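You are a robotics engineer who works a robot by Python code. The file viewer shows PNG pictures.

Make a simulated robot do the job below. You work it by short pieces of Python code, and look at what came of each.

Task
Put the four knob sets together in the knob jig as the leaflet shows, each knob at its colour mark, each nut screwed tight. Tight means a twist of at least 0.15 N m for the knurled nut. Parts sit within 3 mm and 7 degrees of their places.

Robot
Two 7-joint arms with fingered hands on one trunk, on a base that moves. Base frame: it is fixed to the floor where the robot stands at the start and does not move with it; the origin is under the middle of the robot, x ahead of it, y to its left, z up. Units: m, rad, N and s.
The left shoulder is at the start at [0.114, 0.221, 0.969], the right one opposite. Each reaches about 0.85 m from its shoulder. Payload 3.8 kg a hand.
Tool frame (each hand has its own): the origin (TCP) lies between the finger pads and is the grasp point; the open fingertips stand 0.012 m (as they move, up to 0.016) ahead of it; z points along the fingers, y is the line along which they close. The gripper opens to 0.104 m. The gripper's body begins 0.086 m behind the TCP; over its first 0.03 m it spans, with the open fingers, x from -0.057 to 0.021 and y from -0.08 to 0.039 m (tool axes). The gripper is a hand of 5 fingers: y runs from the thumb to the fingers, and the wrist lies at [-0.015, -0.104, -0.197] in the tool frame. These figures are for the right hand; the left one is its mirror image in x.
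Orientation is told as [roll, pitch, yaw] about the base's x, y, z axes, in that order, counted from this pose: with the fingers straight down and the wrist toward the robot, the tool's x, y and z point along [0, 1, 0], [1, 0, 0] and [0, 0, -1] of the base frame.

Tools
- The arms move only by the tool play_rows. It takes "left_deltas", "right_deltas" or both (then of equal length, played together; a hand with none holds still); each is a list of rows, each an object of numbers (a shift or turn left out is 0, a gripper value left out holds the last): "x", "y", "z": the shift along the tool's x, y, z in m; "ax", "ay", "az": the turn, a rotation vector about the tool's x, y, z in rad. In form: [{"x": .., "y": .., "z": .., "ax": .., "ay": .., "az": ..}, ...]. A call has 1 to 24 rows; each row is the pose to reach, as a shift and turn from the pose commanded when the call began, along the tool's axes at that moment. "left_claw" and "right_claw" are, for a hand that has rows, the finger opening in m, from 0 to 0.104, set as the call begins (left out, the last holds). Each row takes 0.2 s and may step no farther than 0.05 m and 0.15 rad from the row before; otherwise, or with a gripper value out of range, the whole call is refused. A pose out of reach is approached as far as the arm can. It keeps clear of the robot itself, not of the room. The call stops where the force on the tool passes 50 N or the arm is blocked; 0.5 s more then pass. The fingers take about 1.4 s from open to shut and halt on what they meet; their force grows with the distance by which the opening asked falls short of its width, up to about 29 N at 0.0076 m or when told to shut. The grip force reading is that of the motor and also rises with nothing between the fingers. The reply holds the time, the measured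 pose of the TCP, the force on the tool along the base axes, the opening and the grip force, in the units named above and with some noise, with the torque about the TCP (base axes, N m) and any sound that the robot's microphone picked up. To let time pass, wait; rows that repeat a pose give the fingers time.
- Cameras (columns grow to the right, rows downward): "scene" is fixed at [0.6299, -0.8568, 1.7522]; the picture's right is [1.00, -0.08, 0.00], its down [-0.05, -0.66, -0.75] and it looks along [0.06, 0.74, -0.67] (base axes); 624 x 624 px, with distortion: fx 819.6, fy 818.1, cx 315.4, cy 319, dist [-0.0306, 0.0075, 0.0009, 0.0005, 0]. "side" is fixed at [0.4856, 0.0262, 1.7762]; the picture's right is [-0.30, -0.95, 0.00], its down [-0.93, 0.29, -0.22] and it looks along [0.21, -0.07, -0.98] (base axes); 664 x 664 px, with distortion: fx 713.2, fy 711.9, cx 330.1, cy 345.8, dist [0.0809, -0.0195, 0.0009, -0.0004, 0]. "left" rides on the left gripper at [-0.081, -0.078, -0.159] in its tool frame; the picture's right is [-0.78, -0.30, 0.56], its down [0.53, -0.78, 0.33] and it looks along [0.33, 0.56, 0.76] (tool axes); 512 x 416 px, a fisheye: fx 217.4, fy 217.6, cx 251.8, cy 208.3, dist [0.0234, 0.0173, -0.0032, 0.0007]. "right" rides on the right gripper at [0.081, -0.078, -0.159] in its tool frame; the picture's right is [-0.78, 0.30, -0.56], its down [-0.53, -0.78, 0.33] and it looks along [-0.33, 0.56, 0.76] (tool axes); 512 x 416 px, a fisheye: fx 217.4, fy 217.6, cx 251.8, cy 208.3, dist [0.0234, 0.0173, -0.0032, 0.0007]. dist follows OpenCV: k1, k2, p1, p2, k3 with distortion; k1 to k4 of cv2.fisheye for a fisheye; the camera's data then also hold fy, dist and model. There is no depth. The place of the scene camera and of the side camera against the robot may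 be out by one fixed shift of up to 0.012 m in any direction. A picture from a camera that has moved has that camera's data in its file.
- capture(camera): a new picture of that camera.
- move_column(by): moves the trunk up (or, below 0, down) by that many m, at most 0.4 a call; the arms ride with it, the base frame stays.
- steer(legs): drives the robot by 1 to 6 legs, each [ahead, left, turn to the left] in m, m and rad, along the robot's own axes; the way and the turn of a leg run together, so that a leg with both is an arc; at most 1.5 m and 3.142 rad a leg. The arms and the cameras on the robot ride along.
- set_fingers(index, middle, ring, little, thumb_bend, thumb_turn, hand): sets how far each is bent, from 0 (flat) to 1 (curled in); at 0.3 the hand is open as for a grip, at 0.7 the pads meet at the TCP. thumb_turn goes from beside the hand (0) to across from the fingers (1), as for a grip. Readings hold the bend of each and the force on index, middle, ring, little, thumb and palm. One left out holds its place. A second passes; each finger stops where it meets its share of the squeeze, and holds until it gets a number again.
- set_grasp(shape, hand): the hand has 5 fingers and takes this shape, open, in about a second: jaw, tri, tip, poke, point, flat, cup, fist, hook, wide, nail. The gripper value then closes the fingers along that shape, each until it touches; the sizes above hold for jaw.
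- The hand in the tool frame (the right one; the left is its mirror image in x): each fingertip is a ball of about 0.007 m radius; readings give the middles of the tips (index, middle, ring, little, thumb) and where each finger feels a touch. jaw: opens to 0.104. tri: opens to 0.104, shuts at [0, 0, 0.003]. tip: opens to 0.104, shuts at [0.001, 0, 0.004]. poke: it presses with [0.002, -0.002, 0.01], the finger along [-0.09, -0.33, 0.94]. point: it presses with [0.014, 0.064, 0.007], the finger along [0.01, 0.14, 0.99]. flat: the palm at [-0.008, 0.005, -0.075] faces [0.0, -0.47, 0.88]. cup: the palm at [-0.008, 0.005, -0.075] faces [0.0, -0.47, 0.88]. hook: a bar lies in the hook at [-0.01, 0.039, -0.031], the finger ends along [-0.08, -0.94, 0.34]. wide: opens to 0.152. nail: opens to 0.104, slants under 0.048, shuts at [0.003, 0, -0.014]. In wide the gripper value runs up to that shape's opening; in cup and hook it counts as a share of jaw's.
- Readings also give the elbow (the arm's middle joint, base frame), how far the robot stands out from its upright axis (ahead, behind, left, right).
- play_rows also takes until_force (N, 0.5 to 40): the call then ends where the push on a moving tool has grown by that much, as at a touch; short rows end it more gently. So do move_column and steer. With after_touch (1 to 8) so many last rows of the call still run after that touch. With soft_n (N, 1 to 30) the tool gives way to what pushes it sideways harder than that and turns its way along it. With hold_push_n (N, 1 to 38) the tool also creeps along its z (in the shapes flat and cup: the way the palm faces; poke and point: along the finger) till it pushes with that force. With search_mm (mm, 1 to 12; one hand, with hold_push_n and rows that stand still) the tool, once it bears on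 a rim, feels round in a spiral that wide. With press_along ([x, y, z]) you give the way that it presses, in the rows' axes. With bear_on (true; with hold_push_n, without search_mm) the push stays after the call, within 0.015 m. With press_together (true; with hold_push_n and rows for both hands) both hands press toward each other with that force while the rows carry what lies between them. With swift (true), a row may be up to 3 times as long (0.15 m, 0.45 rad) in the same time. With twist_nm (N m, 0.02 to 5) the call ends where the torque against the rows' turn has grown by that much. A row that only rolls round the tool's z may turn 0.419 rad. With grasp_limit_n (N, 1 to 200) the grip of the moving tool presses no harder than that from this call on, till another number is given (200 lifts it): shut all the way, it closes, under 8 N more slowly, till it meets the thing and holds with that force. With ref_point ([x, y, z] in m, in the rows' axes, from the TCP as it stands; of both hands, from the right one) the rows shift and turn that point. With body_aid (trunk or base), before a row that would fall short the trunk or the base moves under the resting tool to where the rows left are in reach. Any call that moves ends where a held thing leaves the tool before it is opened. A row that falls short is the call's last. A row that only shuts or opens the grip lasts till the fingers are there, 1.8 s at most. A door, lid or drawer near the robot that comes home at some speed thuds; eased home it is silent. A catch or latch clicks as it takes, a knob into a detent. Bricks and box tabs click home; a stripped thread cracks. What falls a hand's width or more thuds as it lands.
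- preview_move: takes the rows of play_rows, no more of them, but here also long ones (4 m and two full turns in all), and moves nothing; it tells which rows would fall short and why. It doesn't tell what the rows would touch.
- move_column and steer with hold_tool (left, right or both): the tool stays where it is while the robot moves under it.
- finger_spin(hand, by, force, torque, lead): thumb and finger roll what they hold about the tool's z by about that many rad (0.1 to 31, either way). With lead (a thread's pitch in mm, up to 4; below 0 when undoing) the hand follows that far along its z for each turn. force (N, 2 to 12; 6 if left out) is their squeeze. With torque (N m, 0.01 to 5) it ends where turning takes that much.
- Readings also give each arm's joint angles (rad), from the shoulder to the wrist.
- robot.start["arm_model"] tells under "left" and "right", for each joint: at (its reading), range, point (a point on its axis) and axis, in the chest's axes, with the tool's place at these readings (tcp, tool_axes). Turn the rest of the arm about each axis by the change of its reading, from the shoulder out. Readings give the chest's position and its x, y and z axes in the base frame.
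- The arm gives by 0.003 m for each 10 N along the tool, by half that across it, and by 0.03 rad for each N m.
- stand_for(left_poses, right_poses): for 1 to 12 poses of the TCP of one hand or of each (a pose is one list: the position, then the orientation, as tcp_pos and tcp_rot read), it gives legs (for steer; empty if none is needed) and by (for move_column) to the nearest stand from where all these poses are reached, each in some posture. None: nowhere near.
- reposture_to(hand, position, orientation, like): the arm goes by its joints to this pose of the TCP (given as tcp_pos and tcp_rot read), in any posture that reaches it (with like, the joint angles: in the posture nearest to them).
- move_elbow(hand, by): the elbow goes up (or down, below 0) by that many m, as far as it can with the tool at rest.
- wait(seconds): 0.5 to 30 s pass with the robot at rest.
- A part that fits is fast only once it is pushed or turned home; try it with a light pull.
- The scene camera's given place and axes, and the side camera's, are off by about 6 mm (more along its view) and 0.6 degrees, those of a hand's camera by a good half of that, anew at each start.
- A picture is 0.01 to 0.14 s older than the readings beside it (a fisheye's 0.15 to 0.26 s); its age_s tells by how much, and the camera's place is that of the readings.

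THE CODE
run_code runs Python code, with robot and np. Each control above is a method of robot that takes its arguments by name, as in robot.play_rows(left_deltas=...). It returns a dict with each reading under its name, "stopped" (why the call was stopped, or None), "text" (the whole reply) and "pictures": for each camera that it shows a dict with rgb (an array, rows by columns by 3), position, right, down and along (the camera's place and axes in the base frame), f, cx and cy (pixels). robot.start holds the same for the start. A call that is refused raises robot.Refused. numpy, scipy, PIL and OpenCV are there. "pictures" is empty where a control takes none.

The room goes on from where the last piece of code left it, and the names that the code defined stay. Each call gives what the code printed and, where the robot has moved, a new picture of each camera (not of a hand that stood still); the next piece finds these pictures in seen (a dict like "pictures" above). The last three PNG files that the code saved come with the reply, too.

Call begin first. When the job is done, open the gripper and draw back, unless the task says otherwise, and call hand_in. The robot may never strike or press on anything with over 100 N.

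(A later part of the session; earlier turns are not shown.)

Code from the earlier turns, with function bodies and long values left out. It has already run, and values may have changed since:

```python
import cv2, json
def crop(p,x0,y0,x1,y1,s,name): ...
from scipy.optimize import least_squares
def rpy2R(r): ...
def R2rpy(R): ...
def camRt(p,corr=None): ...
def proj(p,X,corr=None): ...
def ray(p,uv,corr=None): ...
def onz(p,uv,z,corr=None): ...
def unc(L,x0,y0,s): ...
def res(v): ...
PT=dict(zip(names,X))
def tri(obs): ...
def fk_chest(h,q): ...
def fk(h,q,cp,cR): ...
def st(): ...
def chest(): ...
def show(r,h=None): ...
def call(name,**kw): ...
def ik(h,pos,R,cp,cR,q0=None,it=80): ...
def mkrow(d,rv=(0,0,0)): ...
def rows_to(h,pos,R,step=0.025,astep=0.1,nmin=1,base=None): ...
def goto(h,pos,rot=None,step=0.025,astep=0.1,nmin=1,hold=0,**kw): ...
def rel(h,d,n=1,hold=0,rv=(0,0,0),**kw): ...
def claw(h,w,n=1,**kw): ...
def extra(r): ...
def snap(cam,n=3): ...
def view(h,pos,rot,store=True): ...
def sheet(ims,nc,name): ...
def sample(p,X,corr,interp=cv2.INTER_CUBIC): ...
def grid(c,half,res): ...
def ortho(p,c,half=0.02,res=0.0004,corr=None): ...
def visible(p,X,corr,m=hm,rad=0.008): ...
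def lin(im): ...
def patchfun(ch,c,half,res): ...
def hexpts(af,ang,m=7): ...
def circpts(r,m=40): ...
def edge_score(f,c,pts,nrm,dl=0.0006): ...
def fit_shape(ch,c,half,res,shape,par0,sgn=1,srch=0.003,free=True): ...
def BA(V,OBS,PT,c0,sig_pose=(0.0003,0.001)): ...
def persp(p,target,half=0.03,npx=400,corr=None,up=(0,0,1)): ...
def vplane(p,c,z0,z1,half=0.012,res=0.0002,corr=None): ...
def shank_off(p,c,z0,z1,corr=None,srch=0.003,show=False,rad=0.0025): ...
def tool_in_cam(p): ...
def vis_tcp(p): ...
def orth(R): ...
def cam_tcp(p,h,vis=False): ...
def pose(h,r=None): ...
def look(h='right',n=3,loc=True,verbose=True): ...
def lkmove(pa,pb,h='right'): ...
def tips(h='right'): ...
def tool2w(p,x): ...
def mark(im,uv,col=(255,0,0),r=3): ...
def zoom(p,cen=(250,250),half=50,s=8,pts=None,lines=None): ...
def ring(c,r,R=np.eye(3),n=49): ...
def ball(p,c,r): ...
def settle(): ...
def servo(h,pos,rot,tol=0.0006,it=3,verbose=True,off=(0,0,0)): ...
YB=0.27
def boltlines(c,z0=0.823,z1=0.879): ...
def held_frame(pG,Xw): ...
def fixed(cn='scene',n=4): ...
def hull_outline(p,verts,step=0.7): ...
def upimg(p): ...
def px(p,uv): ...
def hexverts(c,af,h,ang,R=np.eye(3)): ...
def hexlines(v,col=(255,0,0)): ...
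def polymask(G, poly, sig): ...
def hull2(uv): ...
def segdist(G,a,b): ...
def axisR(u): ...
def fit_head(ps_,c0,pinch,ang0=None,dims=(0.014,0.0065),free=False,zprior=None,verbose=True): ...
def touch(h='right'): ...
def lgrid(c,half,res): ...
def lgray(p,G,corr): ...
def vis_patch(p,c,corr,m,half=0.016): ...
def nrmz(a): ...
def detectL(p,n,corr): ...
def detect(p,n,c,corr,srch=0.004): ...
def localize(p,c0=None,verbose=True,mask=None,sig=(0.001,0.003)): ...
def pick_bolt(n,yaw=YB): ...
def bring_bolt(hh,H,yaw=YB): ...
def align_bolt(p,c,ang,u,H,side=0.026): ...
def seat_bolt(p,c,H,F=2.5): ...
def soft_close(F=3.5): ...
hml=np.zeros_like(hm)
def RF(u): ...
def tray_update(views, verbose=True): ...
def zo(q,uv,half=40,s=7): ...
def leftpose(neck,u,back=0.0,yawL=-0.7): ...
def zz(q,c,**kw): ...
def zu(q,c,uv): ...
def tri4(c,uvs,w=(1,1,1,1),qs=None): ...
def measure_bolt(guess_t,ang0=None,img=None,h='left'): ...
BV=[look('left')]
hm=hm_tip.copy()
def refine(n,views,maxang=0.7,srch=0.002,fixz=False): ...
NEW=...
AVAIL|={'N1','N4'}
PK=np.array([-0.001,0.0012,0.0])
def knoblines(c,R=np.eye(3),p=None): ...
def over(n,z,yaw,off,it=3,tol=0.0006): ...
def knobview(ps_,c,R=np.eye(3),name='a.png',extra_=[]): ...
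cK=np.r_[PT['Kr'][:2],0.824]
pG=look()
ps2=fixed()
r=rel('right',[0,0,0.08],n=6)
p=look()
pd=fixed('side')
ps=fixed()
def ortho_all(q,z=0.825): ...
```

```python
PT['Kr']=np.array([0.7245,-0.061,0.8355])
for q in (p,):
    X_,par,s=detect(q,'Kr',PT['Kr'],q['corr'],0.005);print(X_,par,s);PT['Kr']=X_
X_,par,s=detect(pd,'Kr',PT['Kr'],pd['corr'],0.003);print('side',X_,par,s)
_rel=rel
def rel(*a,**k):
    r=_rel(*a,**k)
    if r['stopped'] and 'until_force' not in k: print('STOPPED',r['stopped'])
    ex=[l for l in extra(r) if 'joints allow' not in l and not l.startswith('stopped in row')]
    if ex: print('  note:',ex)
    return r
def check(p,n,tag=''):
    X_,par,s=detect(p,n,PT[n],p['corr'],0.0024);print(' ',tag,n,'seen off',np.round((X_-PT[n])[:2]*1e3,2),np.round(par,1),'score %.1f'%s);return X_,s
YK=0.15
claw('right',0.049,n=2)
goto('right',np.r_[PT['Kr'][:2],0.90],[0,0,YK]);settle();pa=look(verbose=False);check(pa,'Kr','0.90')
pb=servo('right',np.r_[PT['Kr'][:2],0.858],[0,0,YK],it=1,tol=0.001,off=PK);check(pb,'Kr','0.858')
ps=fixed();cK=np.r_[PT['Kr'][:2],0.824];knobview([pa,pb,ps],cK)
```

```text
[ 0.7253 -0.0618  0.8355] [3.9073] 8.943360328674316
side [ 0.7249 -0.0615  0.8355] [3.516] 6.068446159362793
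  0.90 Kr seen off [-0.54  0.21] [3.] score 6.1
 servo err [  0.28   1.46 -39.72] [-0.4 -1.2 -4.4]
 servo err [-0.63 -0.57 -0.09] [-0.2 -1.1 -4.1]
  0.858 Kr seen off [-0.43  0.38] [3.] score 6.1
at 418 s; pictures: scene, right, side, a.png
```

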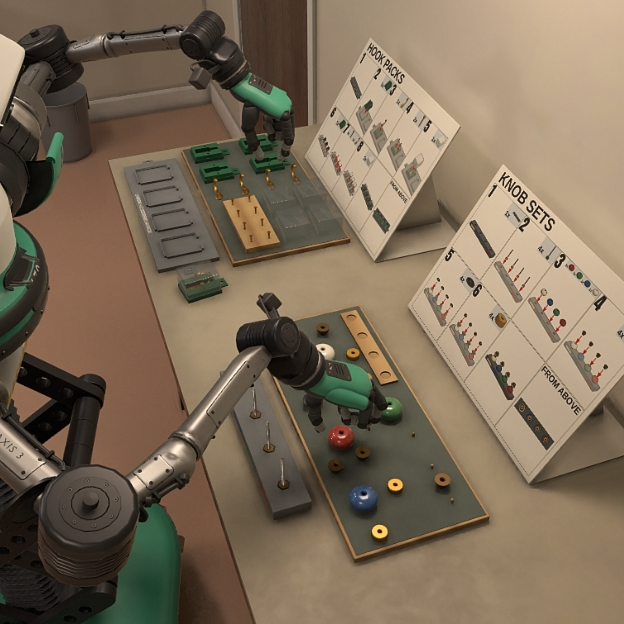

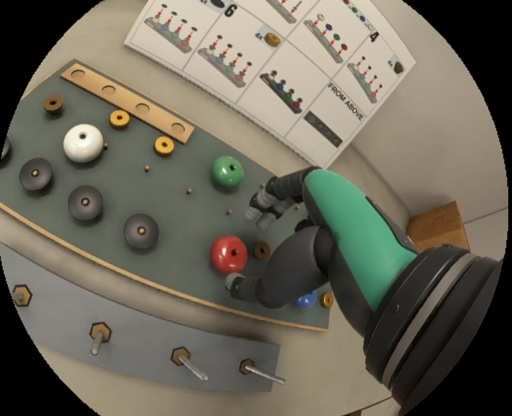

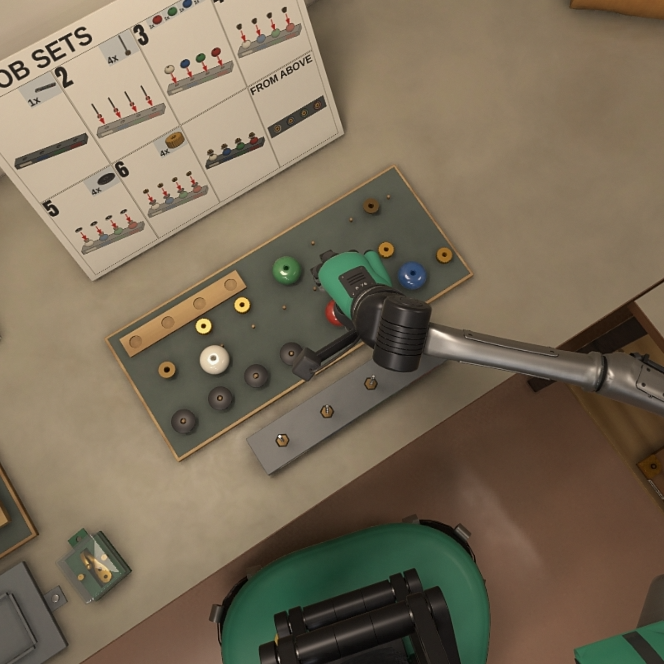

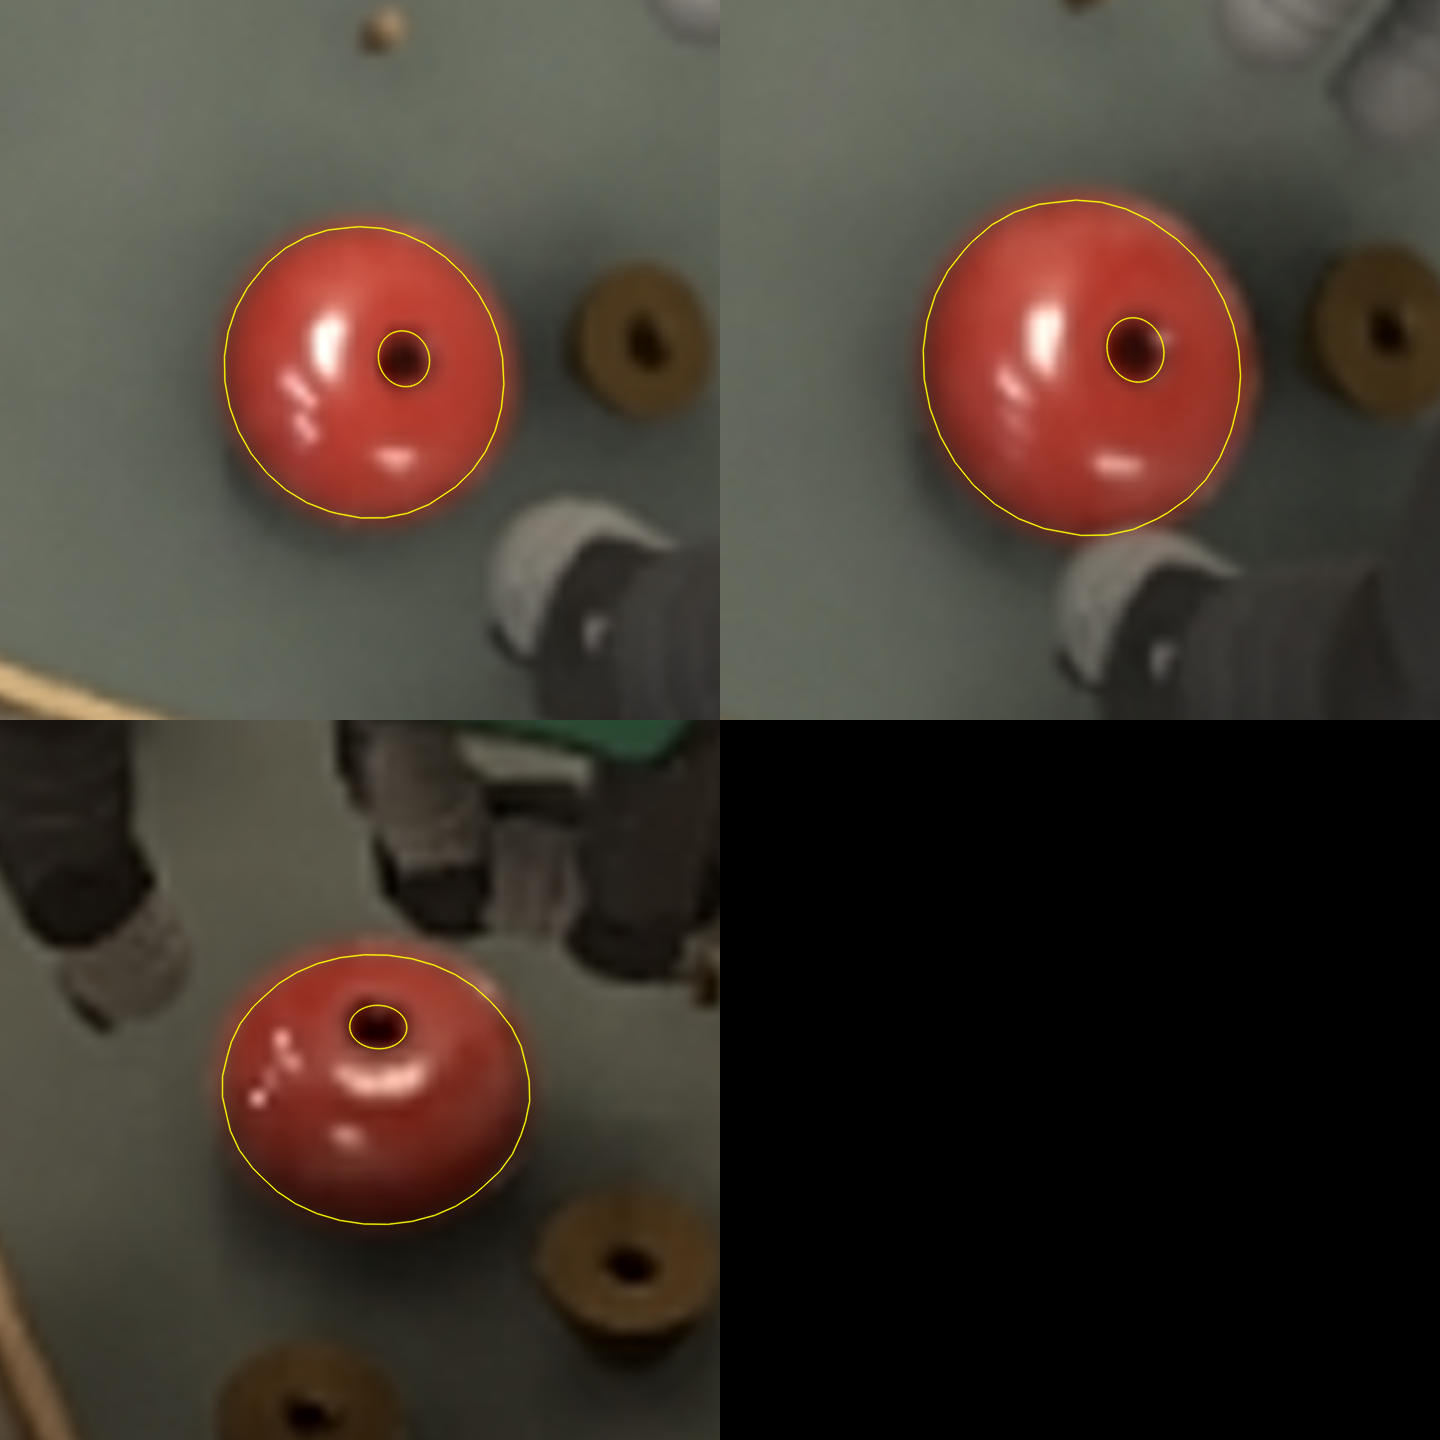

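```python
def knoblines(c,R=np.eye(3),p=None):
    th=np.linspace(-1.25,1.25,13);pts=np.vstack([ring(np.array(c)+R[:,2]*0.0135*np.sin(t),0.020*np.cos(t),R,37) for t in th])
    h=cv2.convexHull(proj(p,pts,p['corr']).astype(np.float32),returnPoints=False)[:,0]
    return [(pts[np.r_[h,h[0]]],(255,255,0)),(ring(np.array(c)+R[:,2]*0.011,0.0035,R),(255,255,0))]
PT['Kr']+=[-0.0004,0.0003,0];cK=np.r_[PT['Kr'][:2],0.8245]
p=servo('right',np.r_[PT['Kr'][:2],0.828],[0,0,YK],it=3,tol=0.0007,off=PK);X_,s=check(p,'Kr');ps=fixed()
if s>3:
    r=claw('right',0.0,n=3,grasp_limit_n=6);r=call('wait',seconds=1);print(r['right_finger forces'],r['right_width'],touch(),tips()[[0,1,4]].ravel(),r['right_force'])
pG=look();ps2=fixed();knobview([p,ps,pG,ps2],cK)
```

```text
servo err [ -1.11  -0.18 -30.16] [-0.2 -1.1 -4. ]
 servo err [ 0.47 -0.2   0.13] [-0.1 -1.7 -4.1]
   Kr seen off [-0.04 -0.25] [2.8] score 5.8
[3.3, 3.1, 0.1, 0.0, 5.8, 0.0] 0.0311 right_touch: [[0.0069, 0.0181, 0.0037], [-0.0071, 0.0171, 0.0038], -, -, [-0.0004, -0.0189, 0.0033]] [ 0.009   0.021   0.0038 -0.0081  0.0227  0.0031  0.0002 -0.025   0.0033] [-0.4, -0.4, -0.3]
loc (9, 36) e [-1.06  0.04 -0.19 -0.21 -1.13  0.8 ] med px 0.04 bad []
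at 423 s; pictures: scene, right, side, a.png
```

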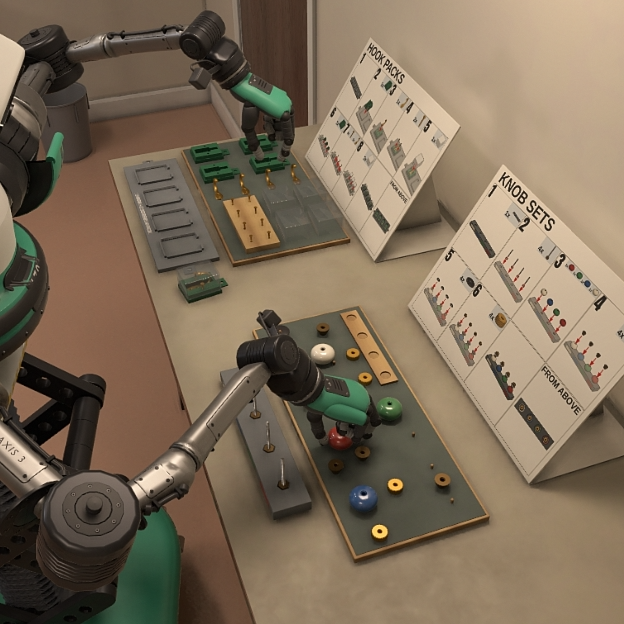

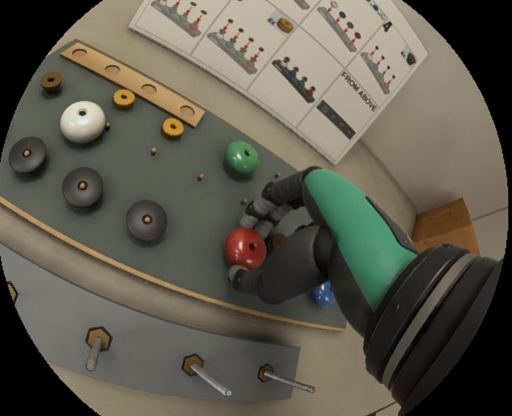

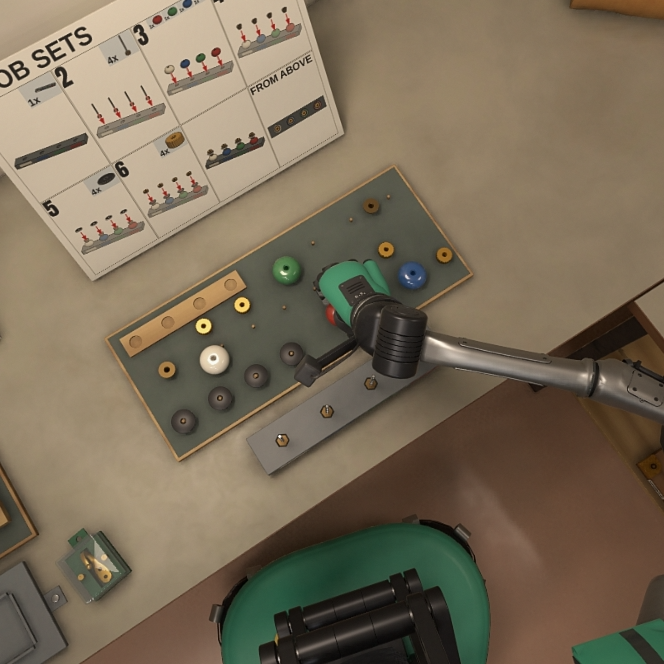

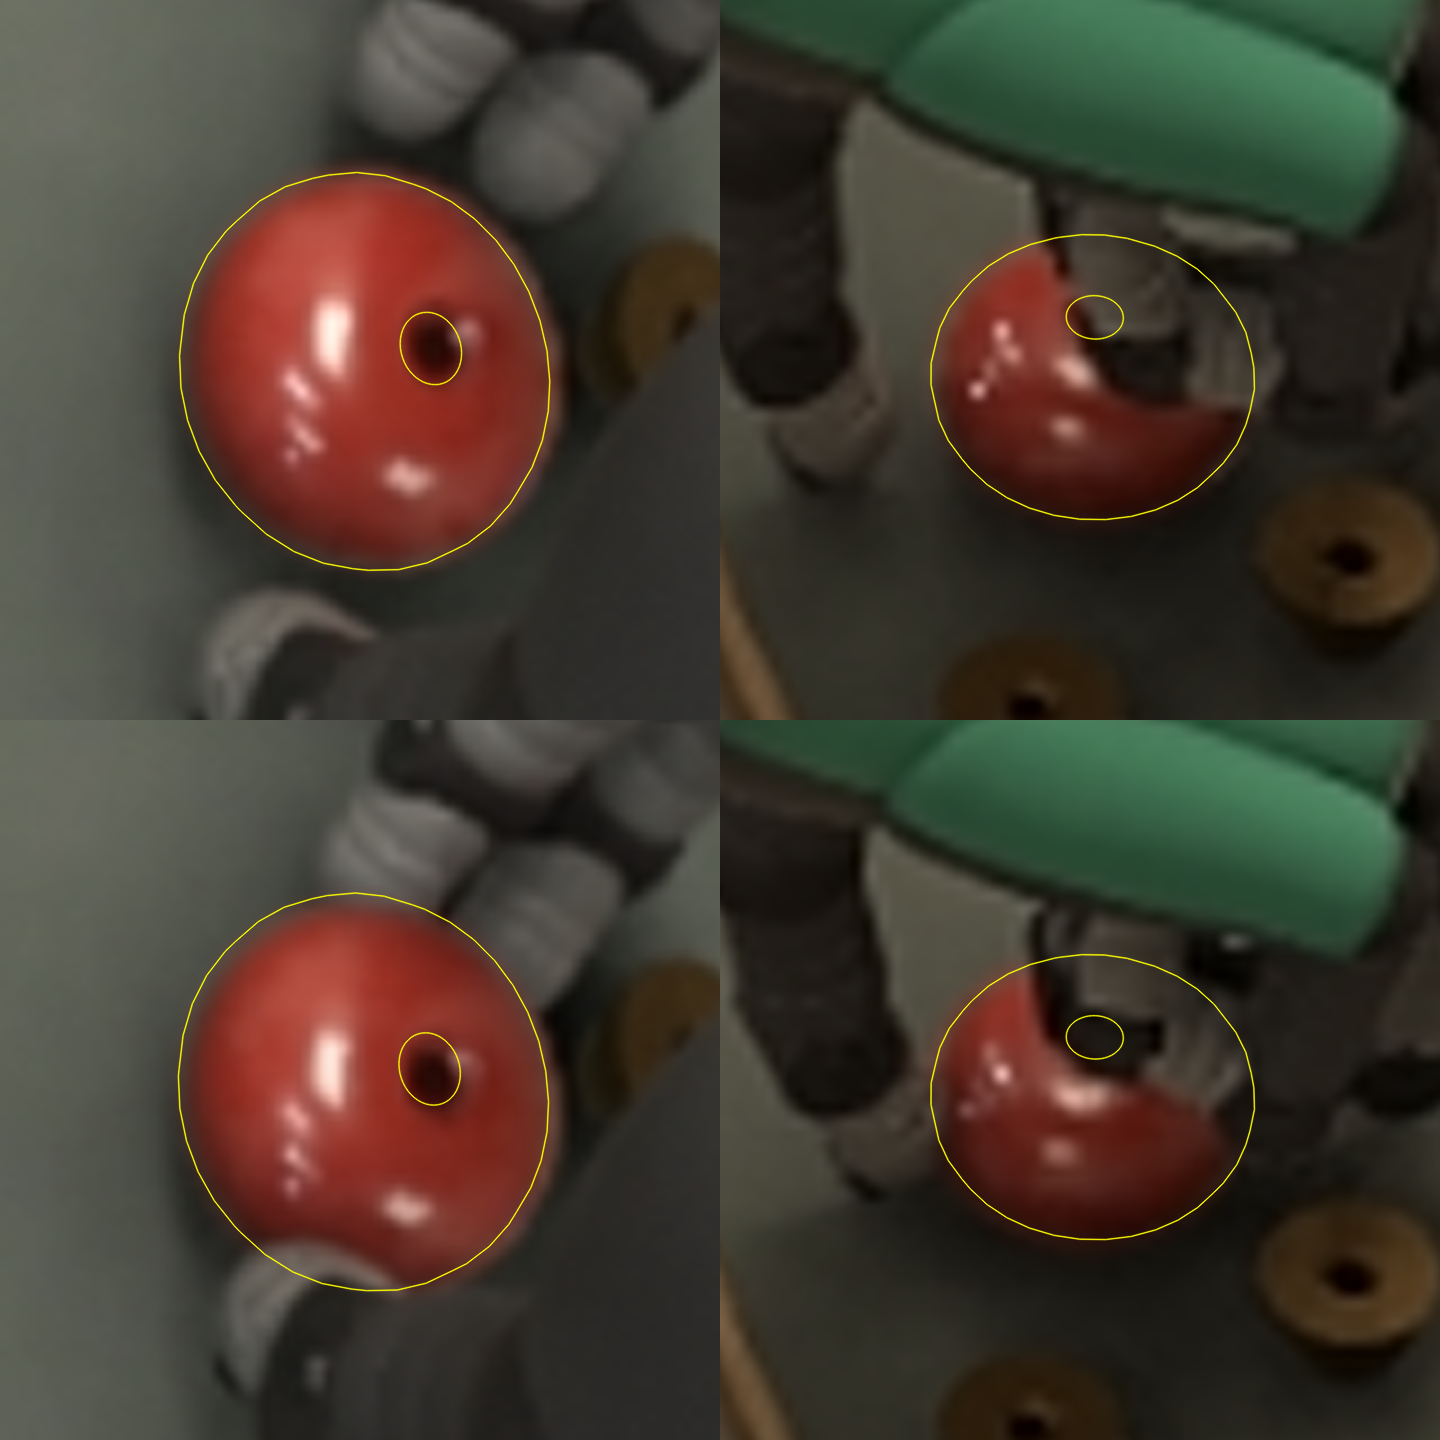

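```python
def revolve(prof,c,R,n=60): return np.vstack([ring(np.array(c)+R[:,2]*z,r,R,n) for r,z in prof])
KPROF=[(0.020*np.cos(t),0.0135*np.sin(t)) for t in np.linspace(-1.25,1.25,15)]
CH={'Kr':lambda c:(c[...,0]-c[...,1])/(c.sum(-1)/3+15),'Kg':lambda c:(c[...,1]-c[...,0]*.6-c[...,2]*.4)/(c.sum(-1)/3+15),'Kb':lambda c:(c[...,2]-c[...,0])/(c.sum(-1)/3+15),'Kw':lambda c:c.mean(-1)/200}
def edge_obs(p,pts,nr,ch,rng=2.5,minstep=0.12):
    s=np.arange(-rng-1.5,rng+1.51,0.125);v=ch(px(p,pts[:,None]+nr[:,None]*s[None,:,None]))
    k=8;g=v[:,:-2*k]-v[:,2*k:];ss=s[k:-k];i=g.argmax(1);w=g.max(1)
    ok=(w>minstep)&(np.abs(ss[i])<rng+0.3)
    wt=np.clip(g-0.6*w[:,None],0,None)*(np.abs(ss[None]-ss[i][:,None])<1.5);off=(wt*ss).sum(1)/(wt.sum(1)+1e-9)
    return off,ok,w
def finger_free(p,uv,hp,idx=(0,1,4)):
    # outline points that no finger of hand pose hp can cover
    T_=tool2w(hp,np.array(hp['tips'])+[-.001,.0005,0]);ok=np.ones(len(uv),bool);R,t=camRt(p,p['corr'])
    for i in range(5):
        base=tool2w(hp,np.array(hp['tips'][i])+({0:[0,.016,-.022],1:[0,.016,-.022],4:[0,-.016,-.03]}.get(i,[0,.028,.016]) if i in idx else np.array([0,.028,.016])))
        rr=0.0105*p['f']/np.linalg.norm(T_[i]-t)
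        ok&=segdist(uv,proj(p,T_[i],p['corr']),proj(p,base,p['corr']))>rr
    if p['cam']=='right' and p is hp: ok&=thumbm[np.clip(uv[:,1].astype(int),0,415),np.clip(uv[:,0].astype(int),0,511)]==0
    return ok
thumbm=np.zeros((416,512),np.uint8);cv2.fillPoly(thumbm,[np.array([(259,268),(265,255),(275,243),(295,230),(330,220),(340,310),(255,310)])],1)
def fit_knob(n,ps_,c0,zsig=0.0008,u0=(0,0,1),verbose=True,img=None):
    hp=ps_[0];c=np.array(c0,float);Rk=axisR(u0);dr=0
    for it in range(3):
        ob=[]
        for p in ps_:
            pts,nr=hull_outline(p,revolve(KPROF,c,Rk));off,ok,w=edge_obs(p,pts,nr,CH[n],2.5 if it==0 else 1.5);ok&=finger_free(p,pts,hp)
            ok&=w>0.4*np.median(w[ok]) if ok.any() else ok
            J=np.stack([(proj(p,c+d*1e-4,p['corr'])-proj(p,c,p['corr']))/1e-4 for d in np.eye(3)],1)
            ob.append((p,pts[ok]+nr[ok]*off[ok,None],nr[ok]@J,off[ok]))
        def res(v): return np.concatenate([(o[2]@v[:3]+v[3+i]-o[3])/0.25/2 for i,o in enumerate(ob)]+[[(c[2]+v[2]-c0[2])/zsig],v[3:]/0.4])
        s=least_squares(res,np.zeros(3+len(ob)),loss='soft_l1',x_scale=[1e-3]*3+[1]*len(ob));c=c+s.x[:3]
    top,par,sc=detect(hp,'K',c+Rk[:,2]*0.011,hp['corr'],0.002)
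    u=top-c;u/=np.linalg.norm(u)
    if verbose: print('  knob in hand',np.round(held_frame(hp,c)*1e3,2),'world',np.round(c*1e3,1),'tilt deg',np.round(np.degrees(u[:2]),1),'hole score %.1f'%sc,'npts',[len(o[3]) for o in ob],'grow px',np.round(s.x[3:],2))
    if img:
        ims=[]
        for q,e_,_,_ in ob:
            h,sc_=(40,9) if q['cam'] in('right','left') else (30,12);cen=proj(q,c,q['corr']);im=zoom(q,cen,h,sc_,lines=knoblines(c,axisR(u),q))
            mark(im,(e_-[int(cen[0]-h),int(cen[1]-h)]+.5)*sc_-.5,(0,255,255),2);ims.append(im)
        sheet(ims,len(ims),img)
    return c,u
_look=look
def look(h='right',n=3,loc=True,verbose=True):
    p=_look(h,n,loc,verbose);p['tips']=tips(h);return p
pG['tips']=tips();p['tips']=np.array([[0.0081,0.032,0.004],[-0.0086,0.032,0.004],[-0.025,-0.006,-0.056],[-0.036,-0.0085,-0.0625],[0.0005,-0.033,0.003]])
print('before');c,u=fit_knob('Kr',[p,ps],cK)
print('gripped');c,u=fit_knob('Kr',[pG,ps2],cK);hk=held_frame(pG,c)
r=rel('right',[0,0,0.012],n=3);r=rel('right',[0,0,0.075],n=5);r=settle();print(r['right_finger forces'],touch())
p=look();ps=fixed();c,u=fit_knob('Kr',[p,ps],tool2w(p,hk),img='a.png')
```

```text
before
  knob in hand [-1.75  2.09  3.26] world [725.5 -61.9 824.6] tilt deg [-3.3  1.6] hole score 5.8 npts [61, 44] grow px [-0.58 -0.31]
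gripped
  knob in hand [-2.04  0.75  3.36] world [724.2 -62.5 824.6] tilt deg [-1.1  2.1] hole score 5.7 npts [40, 34] grow px [-0.66 -0.19]
[3.2, 3.1, 0.0, 0.0, 5.7, 0.0] right_touch: [[0.0066, 0.0169, 0.0031], [-0.0074, 0.0168, 0.0035], -, -, [-0.0006, -0.0203, 0.0027]]
loc (11, 56) e [-0.28 -0.04 -0.67  0.06 -0.31 -0.27] med px 0.03 bad []
  knob in hand [-1.79  0.98  2.86] world [723.2 -62.  911.9] tilt deg [-3.7  1.5] hole score 6.3 npts [38, 35] grow px [-0.71 -0.32]
at 426 s; pictures: scene, right, side, a.png
```

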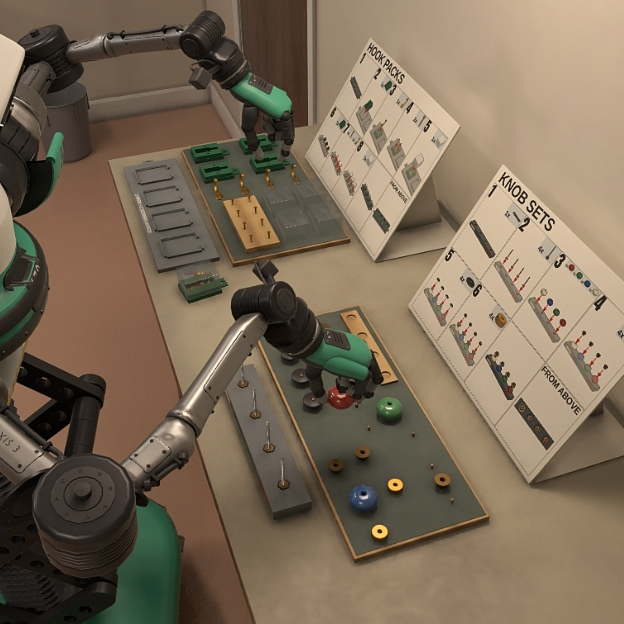

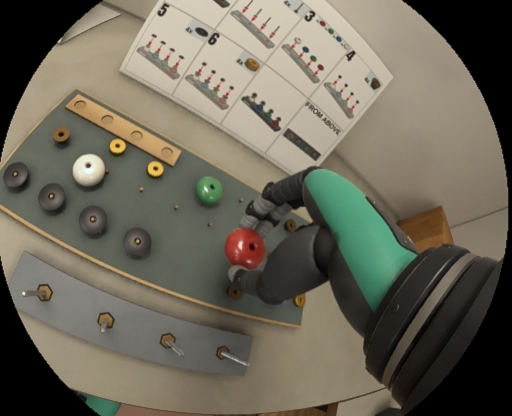

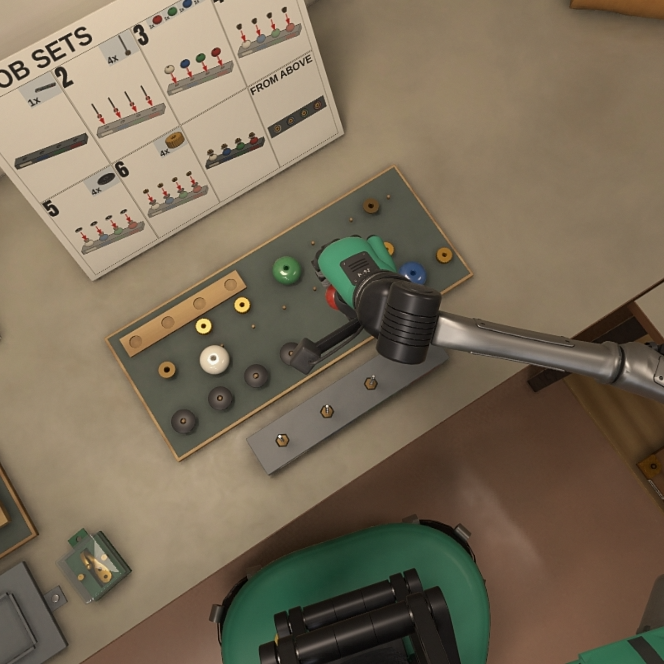

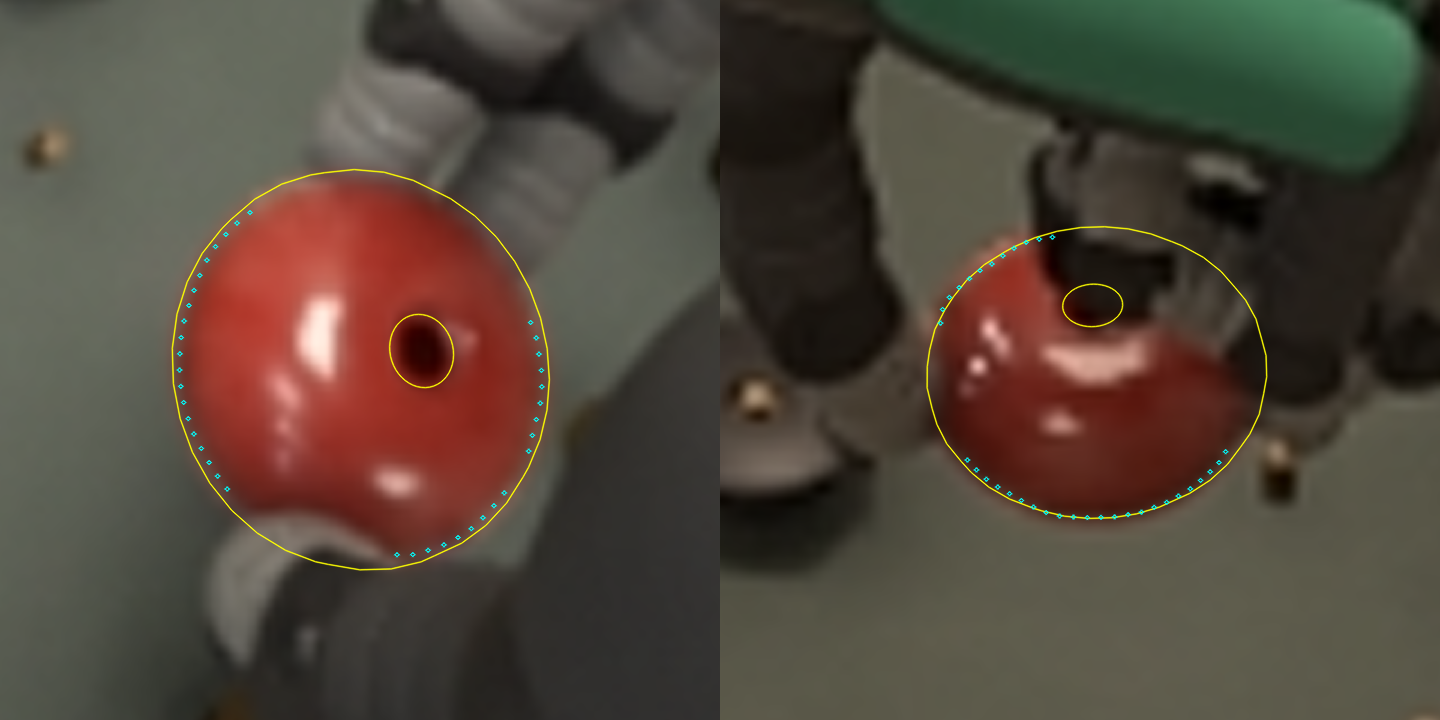

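```python
import inspect
print({k:np.round(v,4).tolist() for k,v in PT.items()})
print(AVAIL)
print(st().keys())
```

```text
{'H1': [0.581, 0.0625, 0.8199], 'H2': [0.5995, -0.0049, 0.8202], 'H3': [0.6181, -0.0723, 0.8202], 'H4': [0.6365, -0.1397, 0.8204], 'B1': [0.7691, 0.2142, 0.8785], 'B2': [0.7825, 0.1661, 0.8785], 'B3': [0.7958, 0.1182, 0.8785], 'B4': [0.8085, 0.0705, 0.878], 'Kw': [0.7119, 0.119, 0.8355], 'Kr': [0.7249, -0.0615, 0.8355], 'Kg': [0.8037, -0.0097, 0.8355], 'Kb': [0.7451, -0.1734, 0.8355], 'S1': [0.7174, 0.1828, 0.8265], 'S2': [0.7533, -0.0931, 0.8258], 'S3': [0.7122, -0.1139, 0.8263], 'S4': [0.8601, -0.1512, 0.8241], 'N1': [0.7622, 0.1209, 0.8222], 'N2': [0.7756, 0.0628, 0.8222], 'N3': [0.793, -0.1517, 0.8213], 'N4': [0.7622, -0.2277, 0.8183], 'D1': [0.6444, 0.1797, 0.8261], 'D2': [0.6592, 0.1258, 0.826], 'D3': [0.6739, 0.0719, 0.8262], 'D4': [0.6889, 0.018, 0.826], 'L1': [0.9056, 0.2327, 0.8491], 'L2': [0.919, 0.2364, 0.8732], 'L3': [0.9324, 0.2401, 0.8975], 'L4': [0.9459, 0.2437, 0.9216], 'L6': [0.9734, 0.2505, 0.9703], 'L8': [0.9999, 0.2588, 1.0186], 'L11': [0.9129, 0.2058, 0.8491], 'L12': [0.9263, 0.2095, 0.8733], 'L19': [1.0207, 0.2355, 1.0428], 'L21': [0.9205, 0.1789, 0.8491], 'L22': [0.9338, 0.1825, 0.8732], 'L23': [0.9474, 0.1863, 0.8974], 'L24': [0.9608, 0.1899, 0.9217], 'L28': [1.015, 0.2038, 1.0185], 'L29': [1.0282, 0.2086, 1.0429], 'L31': [0.9279, 0.1519, 0.8489], 'L33': [0.9548, 0.1593, 0.8974], 'L34': [0.9682, 0.163, 0.9216], 'L36': [0.9952, 0.1704, 0.97], 'L38': [1.0222, 0.1768, 1.0184], 'L39': [1.0356, 0.1804, 1.0426], 'L41': [0.9352, 0.1249, 0.8489], 'L42': [0.9488, 0.1287, 0.8732], 'L46': [1.0026, 0.1435, 0.97], 'L47': [1.0159, 0.1471, 0.9941], 'L49': [1.043, 0.1534, 1.0424], 'L51': [0.9427, 0.0978, 0.8489], 'L52': [0.9563, 0.1016, 0.8731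], 'L53': [0.9697, 0.1054, 0.8973], 'L56': [1.0101, 0.1165, 0.9699], 'L58': [1.0368, 0.1237, 1.0182], 'L59': [1.0502, 0.1273, 1.0423], 'L61': [0.9502, 0.0713, 0.8489], 'L62': [0.9636, 0.075, 0.8732], 'L63': [0.9771, 0.0785, 0.8973], 'L64': [0.9905, 0.0822, 0.9216], 'L65': [1.0039, 0.0859, 0.9456], 'L66': [1.0174, 0.0894, 0.9698], 'L68': [1.0442, 0.0968, 1.0181], 'L69': [1.0577, 0.1004, 1.0421], 'L71': [0.9576, 0.0443, 0.8489], 'L72': [0.9711, 0.048, 0.8731], 'L74': [0.998, 0.0553, 0.9217], 'L76': [1.0248, 0.0624, 0.9697], 'L77': [1.0383, 0.0661, 0.9939], 'L78': [1.0517, 0.0698, 1.0181], 'L79': [1.0652, 0.0735, 1.0423], 'L82': [0.9785, 0.021, 0.8731], 'L86': [1.0323, 0.0355, 0.9697], 'L87': [1.0457, 0.0392, 0.9939], 'L89': [1.0726, 0.0466, 1.0423], 'L92': [0.986, -0.0059, 0.873], 'L96': [1.0397, 0.0085, 0.9696], 'L99': [1.08, 0.0196, 1.0423], 'L101': [0.98, -0.0366, 0.8487], 'L102': [0.9934, -0.0329, 0.873], 'L104': [1.0203, -0.0254, 0.9216], 'L105': [1.0338, -0.0217, 0.9458], 'L106': [1.0471, -0.0184, 0.9696], 'L108': [1.074, -0.011, 1.018], 'L109': [1.0874, -0.0072, 1.0422], 'L114': [1.0275, -0.0524, 0.9216], 'L116': [1.0547, -0.0449, 0.9701], 'L117': [1.068, -0.0417, 0.9938], 'L119': [1.095, -0.0343, 1.0421], 'L124': [1.0351, -0.0794, 0.9217], 'L126': [1.0622, -0.072, 0.9699], 'L127': [1.0755, -0.0687, 0.9938], 'L128': [1.0889, -0.0649, 1.018], 'L134': [1.0429, -0.1065, 0.9214], 'L136': [1.0695, -0.0991, 0.9699], 'L138': [1.0962, -0.0918, 1.018], 'L139': [1.1098, -0.0882, 1.0421], 'P0': [0.7425, 0.0567, 0.8202], 'P1': [0.7558, 0.0087, 0.8203], 'P2': [0.7691, -0.0395, 0.82], 'P3': [0.834, -0.0565, 0.8206], 'P4': [0.8511, -0.1182, 0.8202], 'P5': [0.8686, -0.18, 0.8193], 'Q1': [0.5809, 0.0627, 0.822], 'Q2': [0.5995, -0.0047, 0.822], 'Q3': [0.6181, -0.0721, 0.822], 'Q4': [0.6365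, -0.1396, 0.822]}
{'N4', 'N1', 'P1', 'D3', 'Kb', 'P2', 'P3', 'P0', 'S2', 'Kg', 'Kw', 'D4', 'P5', 'N3', 'S3', 'D1', 'D2', 'P4', 'N2', 'S1'}
dict_keys(['stopped', 'text', 'time_s', 'left_tcp_pos', 'left_tcp_rot', 'left_force', 'left_mean force', 'left_moment', 'left_width', 'left_finger_force', 'left_shape', 'left_bend', 'left_finger forces', 'left_fingertips', 'left_joint angles', 'left_elbow', 'right_tcp_pos', 'right_tcp_rot', 'right_force', 'right_mean force', 'right_moment', 'right_width', 'right_finger_force', 'right_shape', 'right_bend', 'right_finger forces', 'right_fingertips', 'right_touch', 'right_joint angles', 'right_elbow', 'trunk travel left (down, up)', 'robot x, y, heading', 'stands out', 'chest position', 'chest axes', 'pictures'])
at 426 s; pictures: none, as the robot has not moved
```

```python
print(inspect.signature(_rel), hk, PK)
hk=np.array([-0.0018,0.0010,0.0029])
yaw=0.15
r=goto('right',np.r_[PT['Q4'][:2],0.915]-rpy2R([0,0,yaw])@hk,[0,0,yaw],step=0.02)
p=servo('right',np.r_[PT['Q4'][:2],0.897],[0,0,yaw],off=hk,tol=0.0004,it=3)
ps=fixed('scene')
c,u=fit_knob('Kr',[p,ps],tool2w(p,hk),img='a.png')
print('knob - bolt',np.round((c-PT['Q4'])*1e3,2))
knobview([p,ps],c,name='b.png',extra_=boltlines(PT['Q4'],z1=0.877))
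show(st(),'right')
```

```text
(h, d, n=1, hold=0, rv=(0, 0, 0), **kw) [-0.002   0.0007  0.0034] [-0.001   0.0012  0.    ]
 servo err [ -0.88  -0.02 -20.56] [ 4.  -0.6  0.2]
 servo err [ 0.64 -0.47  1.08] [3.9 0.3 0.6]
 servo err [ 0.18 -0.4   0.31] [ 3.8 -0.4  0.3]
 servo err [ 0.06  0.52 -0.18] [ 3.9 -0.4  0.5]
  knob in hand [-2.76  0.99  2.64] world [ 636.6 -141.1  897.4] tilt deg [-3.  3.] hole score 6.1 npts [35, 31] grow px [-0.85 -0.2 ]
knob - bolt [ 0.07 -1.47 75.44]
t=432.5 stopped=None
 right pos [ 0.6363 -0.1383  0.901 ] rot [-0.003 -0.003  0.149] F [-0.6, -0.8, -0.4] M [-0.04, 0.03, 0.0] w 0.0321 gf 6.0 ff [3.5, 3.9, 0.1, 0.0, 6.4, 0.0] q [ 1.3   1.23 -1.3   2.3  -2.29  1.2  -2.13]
at 433 s; pictures: scene, right, side, a.png, b.png
```

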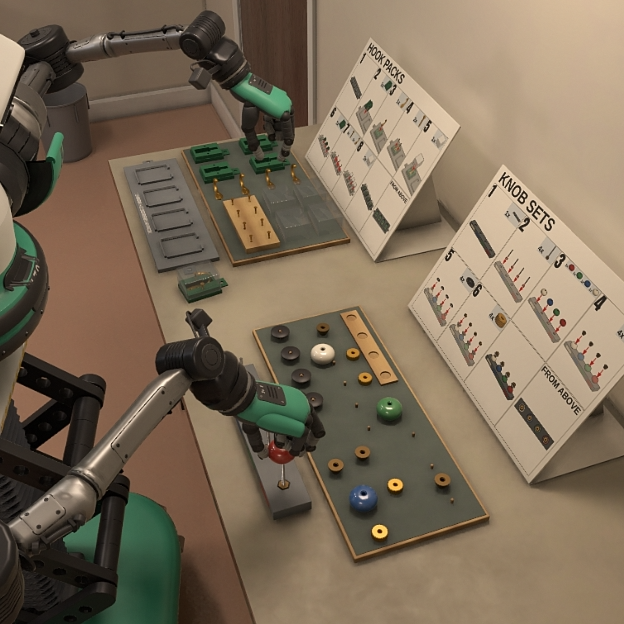

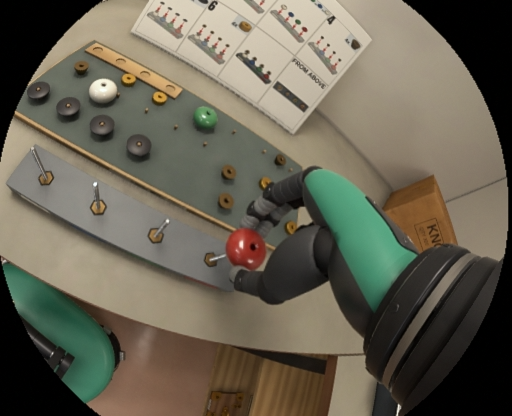

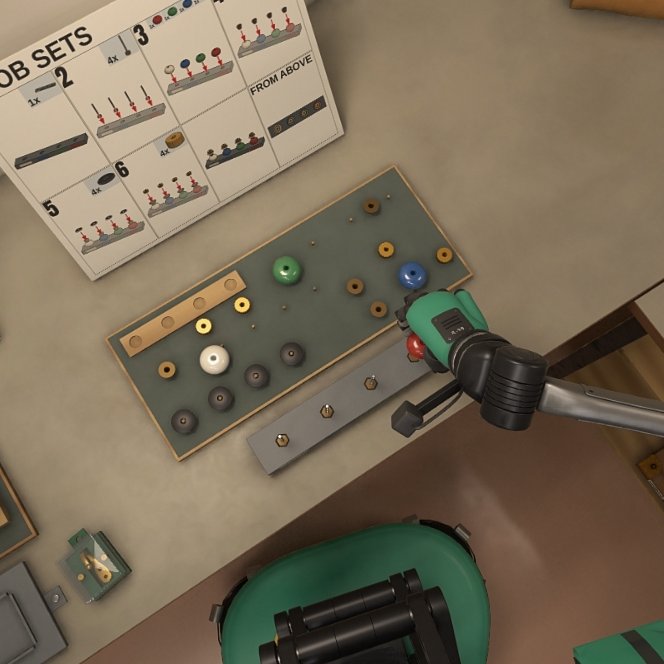

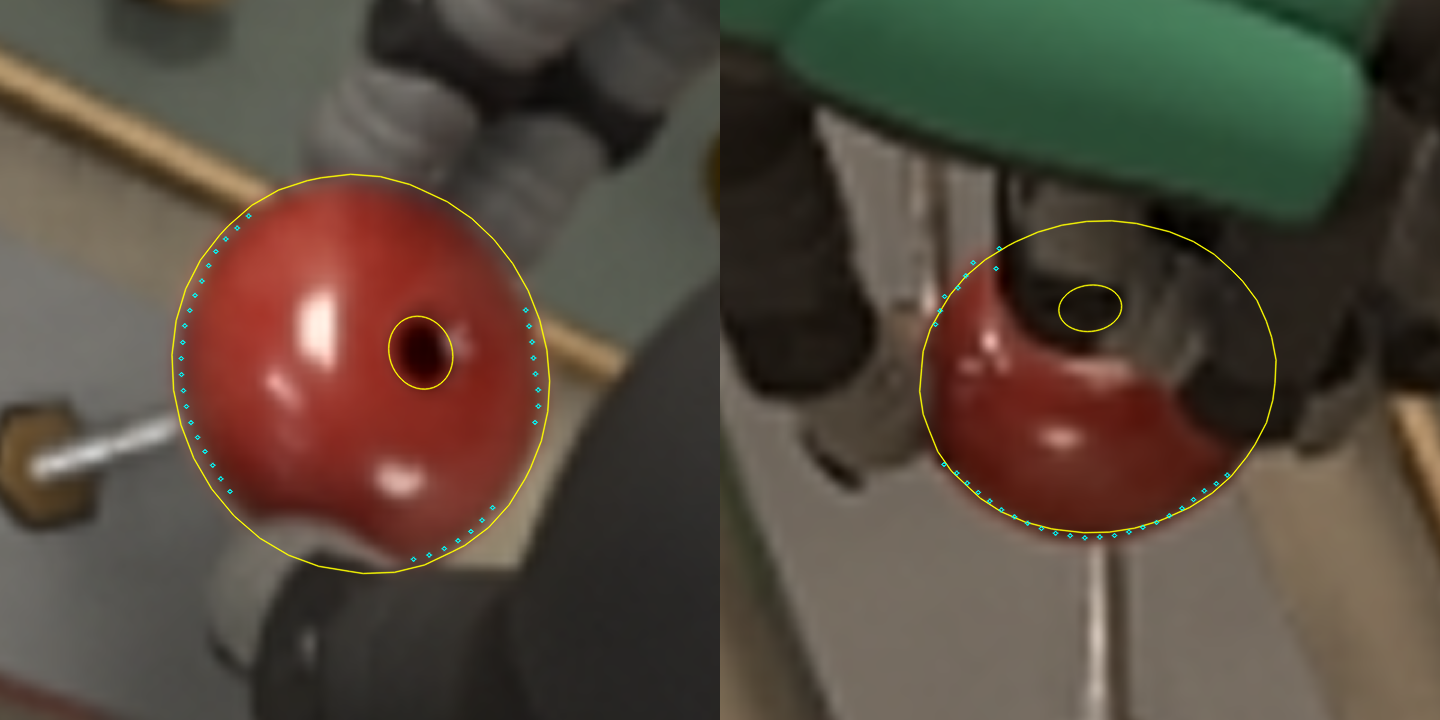

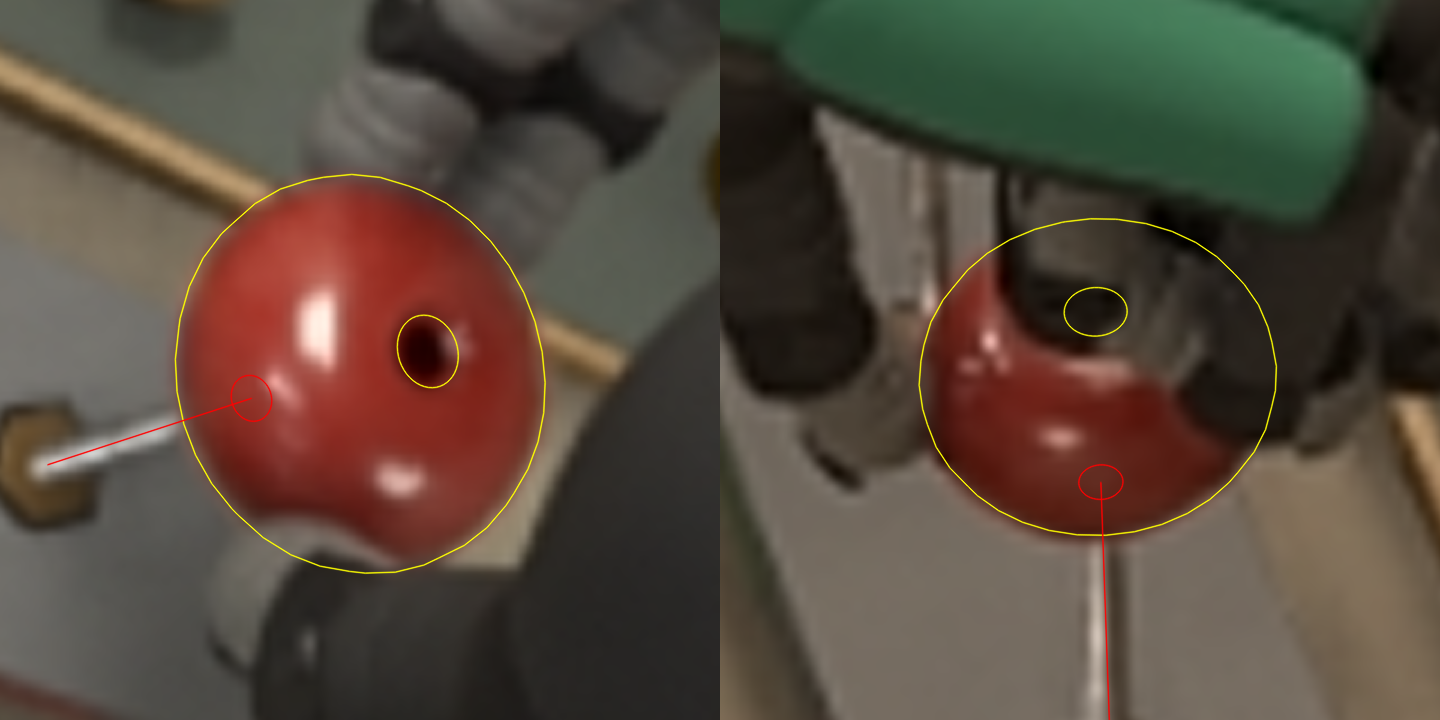

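```python
hk=np.array([-0.0023,0.0010,0.0027])
p=servo('right',np.r_[PT['Q4'][:2],0.8925],[0,0,yaw],off=hk,tol=0.0004,it=3)
r=rel('right',[0,0,-0.012],n=12,until_force=2.5)
show(r,'right')
p=look(verbose=False);ps=fixed('scene')
c,u=fit_knob('Kr',[p,ps],tool2w(p,hk))
print('knob - bolt',np.round((c-PT['Q4'])*1e3,2))
knobview([p,ps],c,name='b.png',extra_=boltlines(PT['Q4'],z1=0.877))
```

```text
servo err [ 0.    0.96 -4.81] [ 3.9 -0.3  0.5]
 servo err [-0.31 -0.29 -0.79] [ 4.  -0.9  0.7]
 servo err [ 0.14 -0.28  0.63] [ 3.9 -0.   0.7]
t=438.1 stopped=None
 right pos [ 0.638  -0.1366  0.8828] rot [-0.003 -0.003  0.151] F [0.2, 0.3, -0.4] M [0.03, 0.0, -0.01] w 0.0317 gf 5.6 ff [2.7, 4.3, 0.0, 0.1, 6.3, 0.1] q [ 1.26  1.21 -1.33  2.29 -2.35  1.17 -2.11]
  knob in hand [-2.12  1.24  3.53] world [ 637.2 -139.3  879.5] tilt deg [-4.7  2.8] hole score 6.1 npts [40, 33] grow px [-0.77 -0.22]
knob - bolt [ 0.74  0.29 57.52]
at 438 s; pictures: scene, right, side, b.png
```

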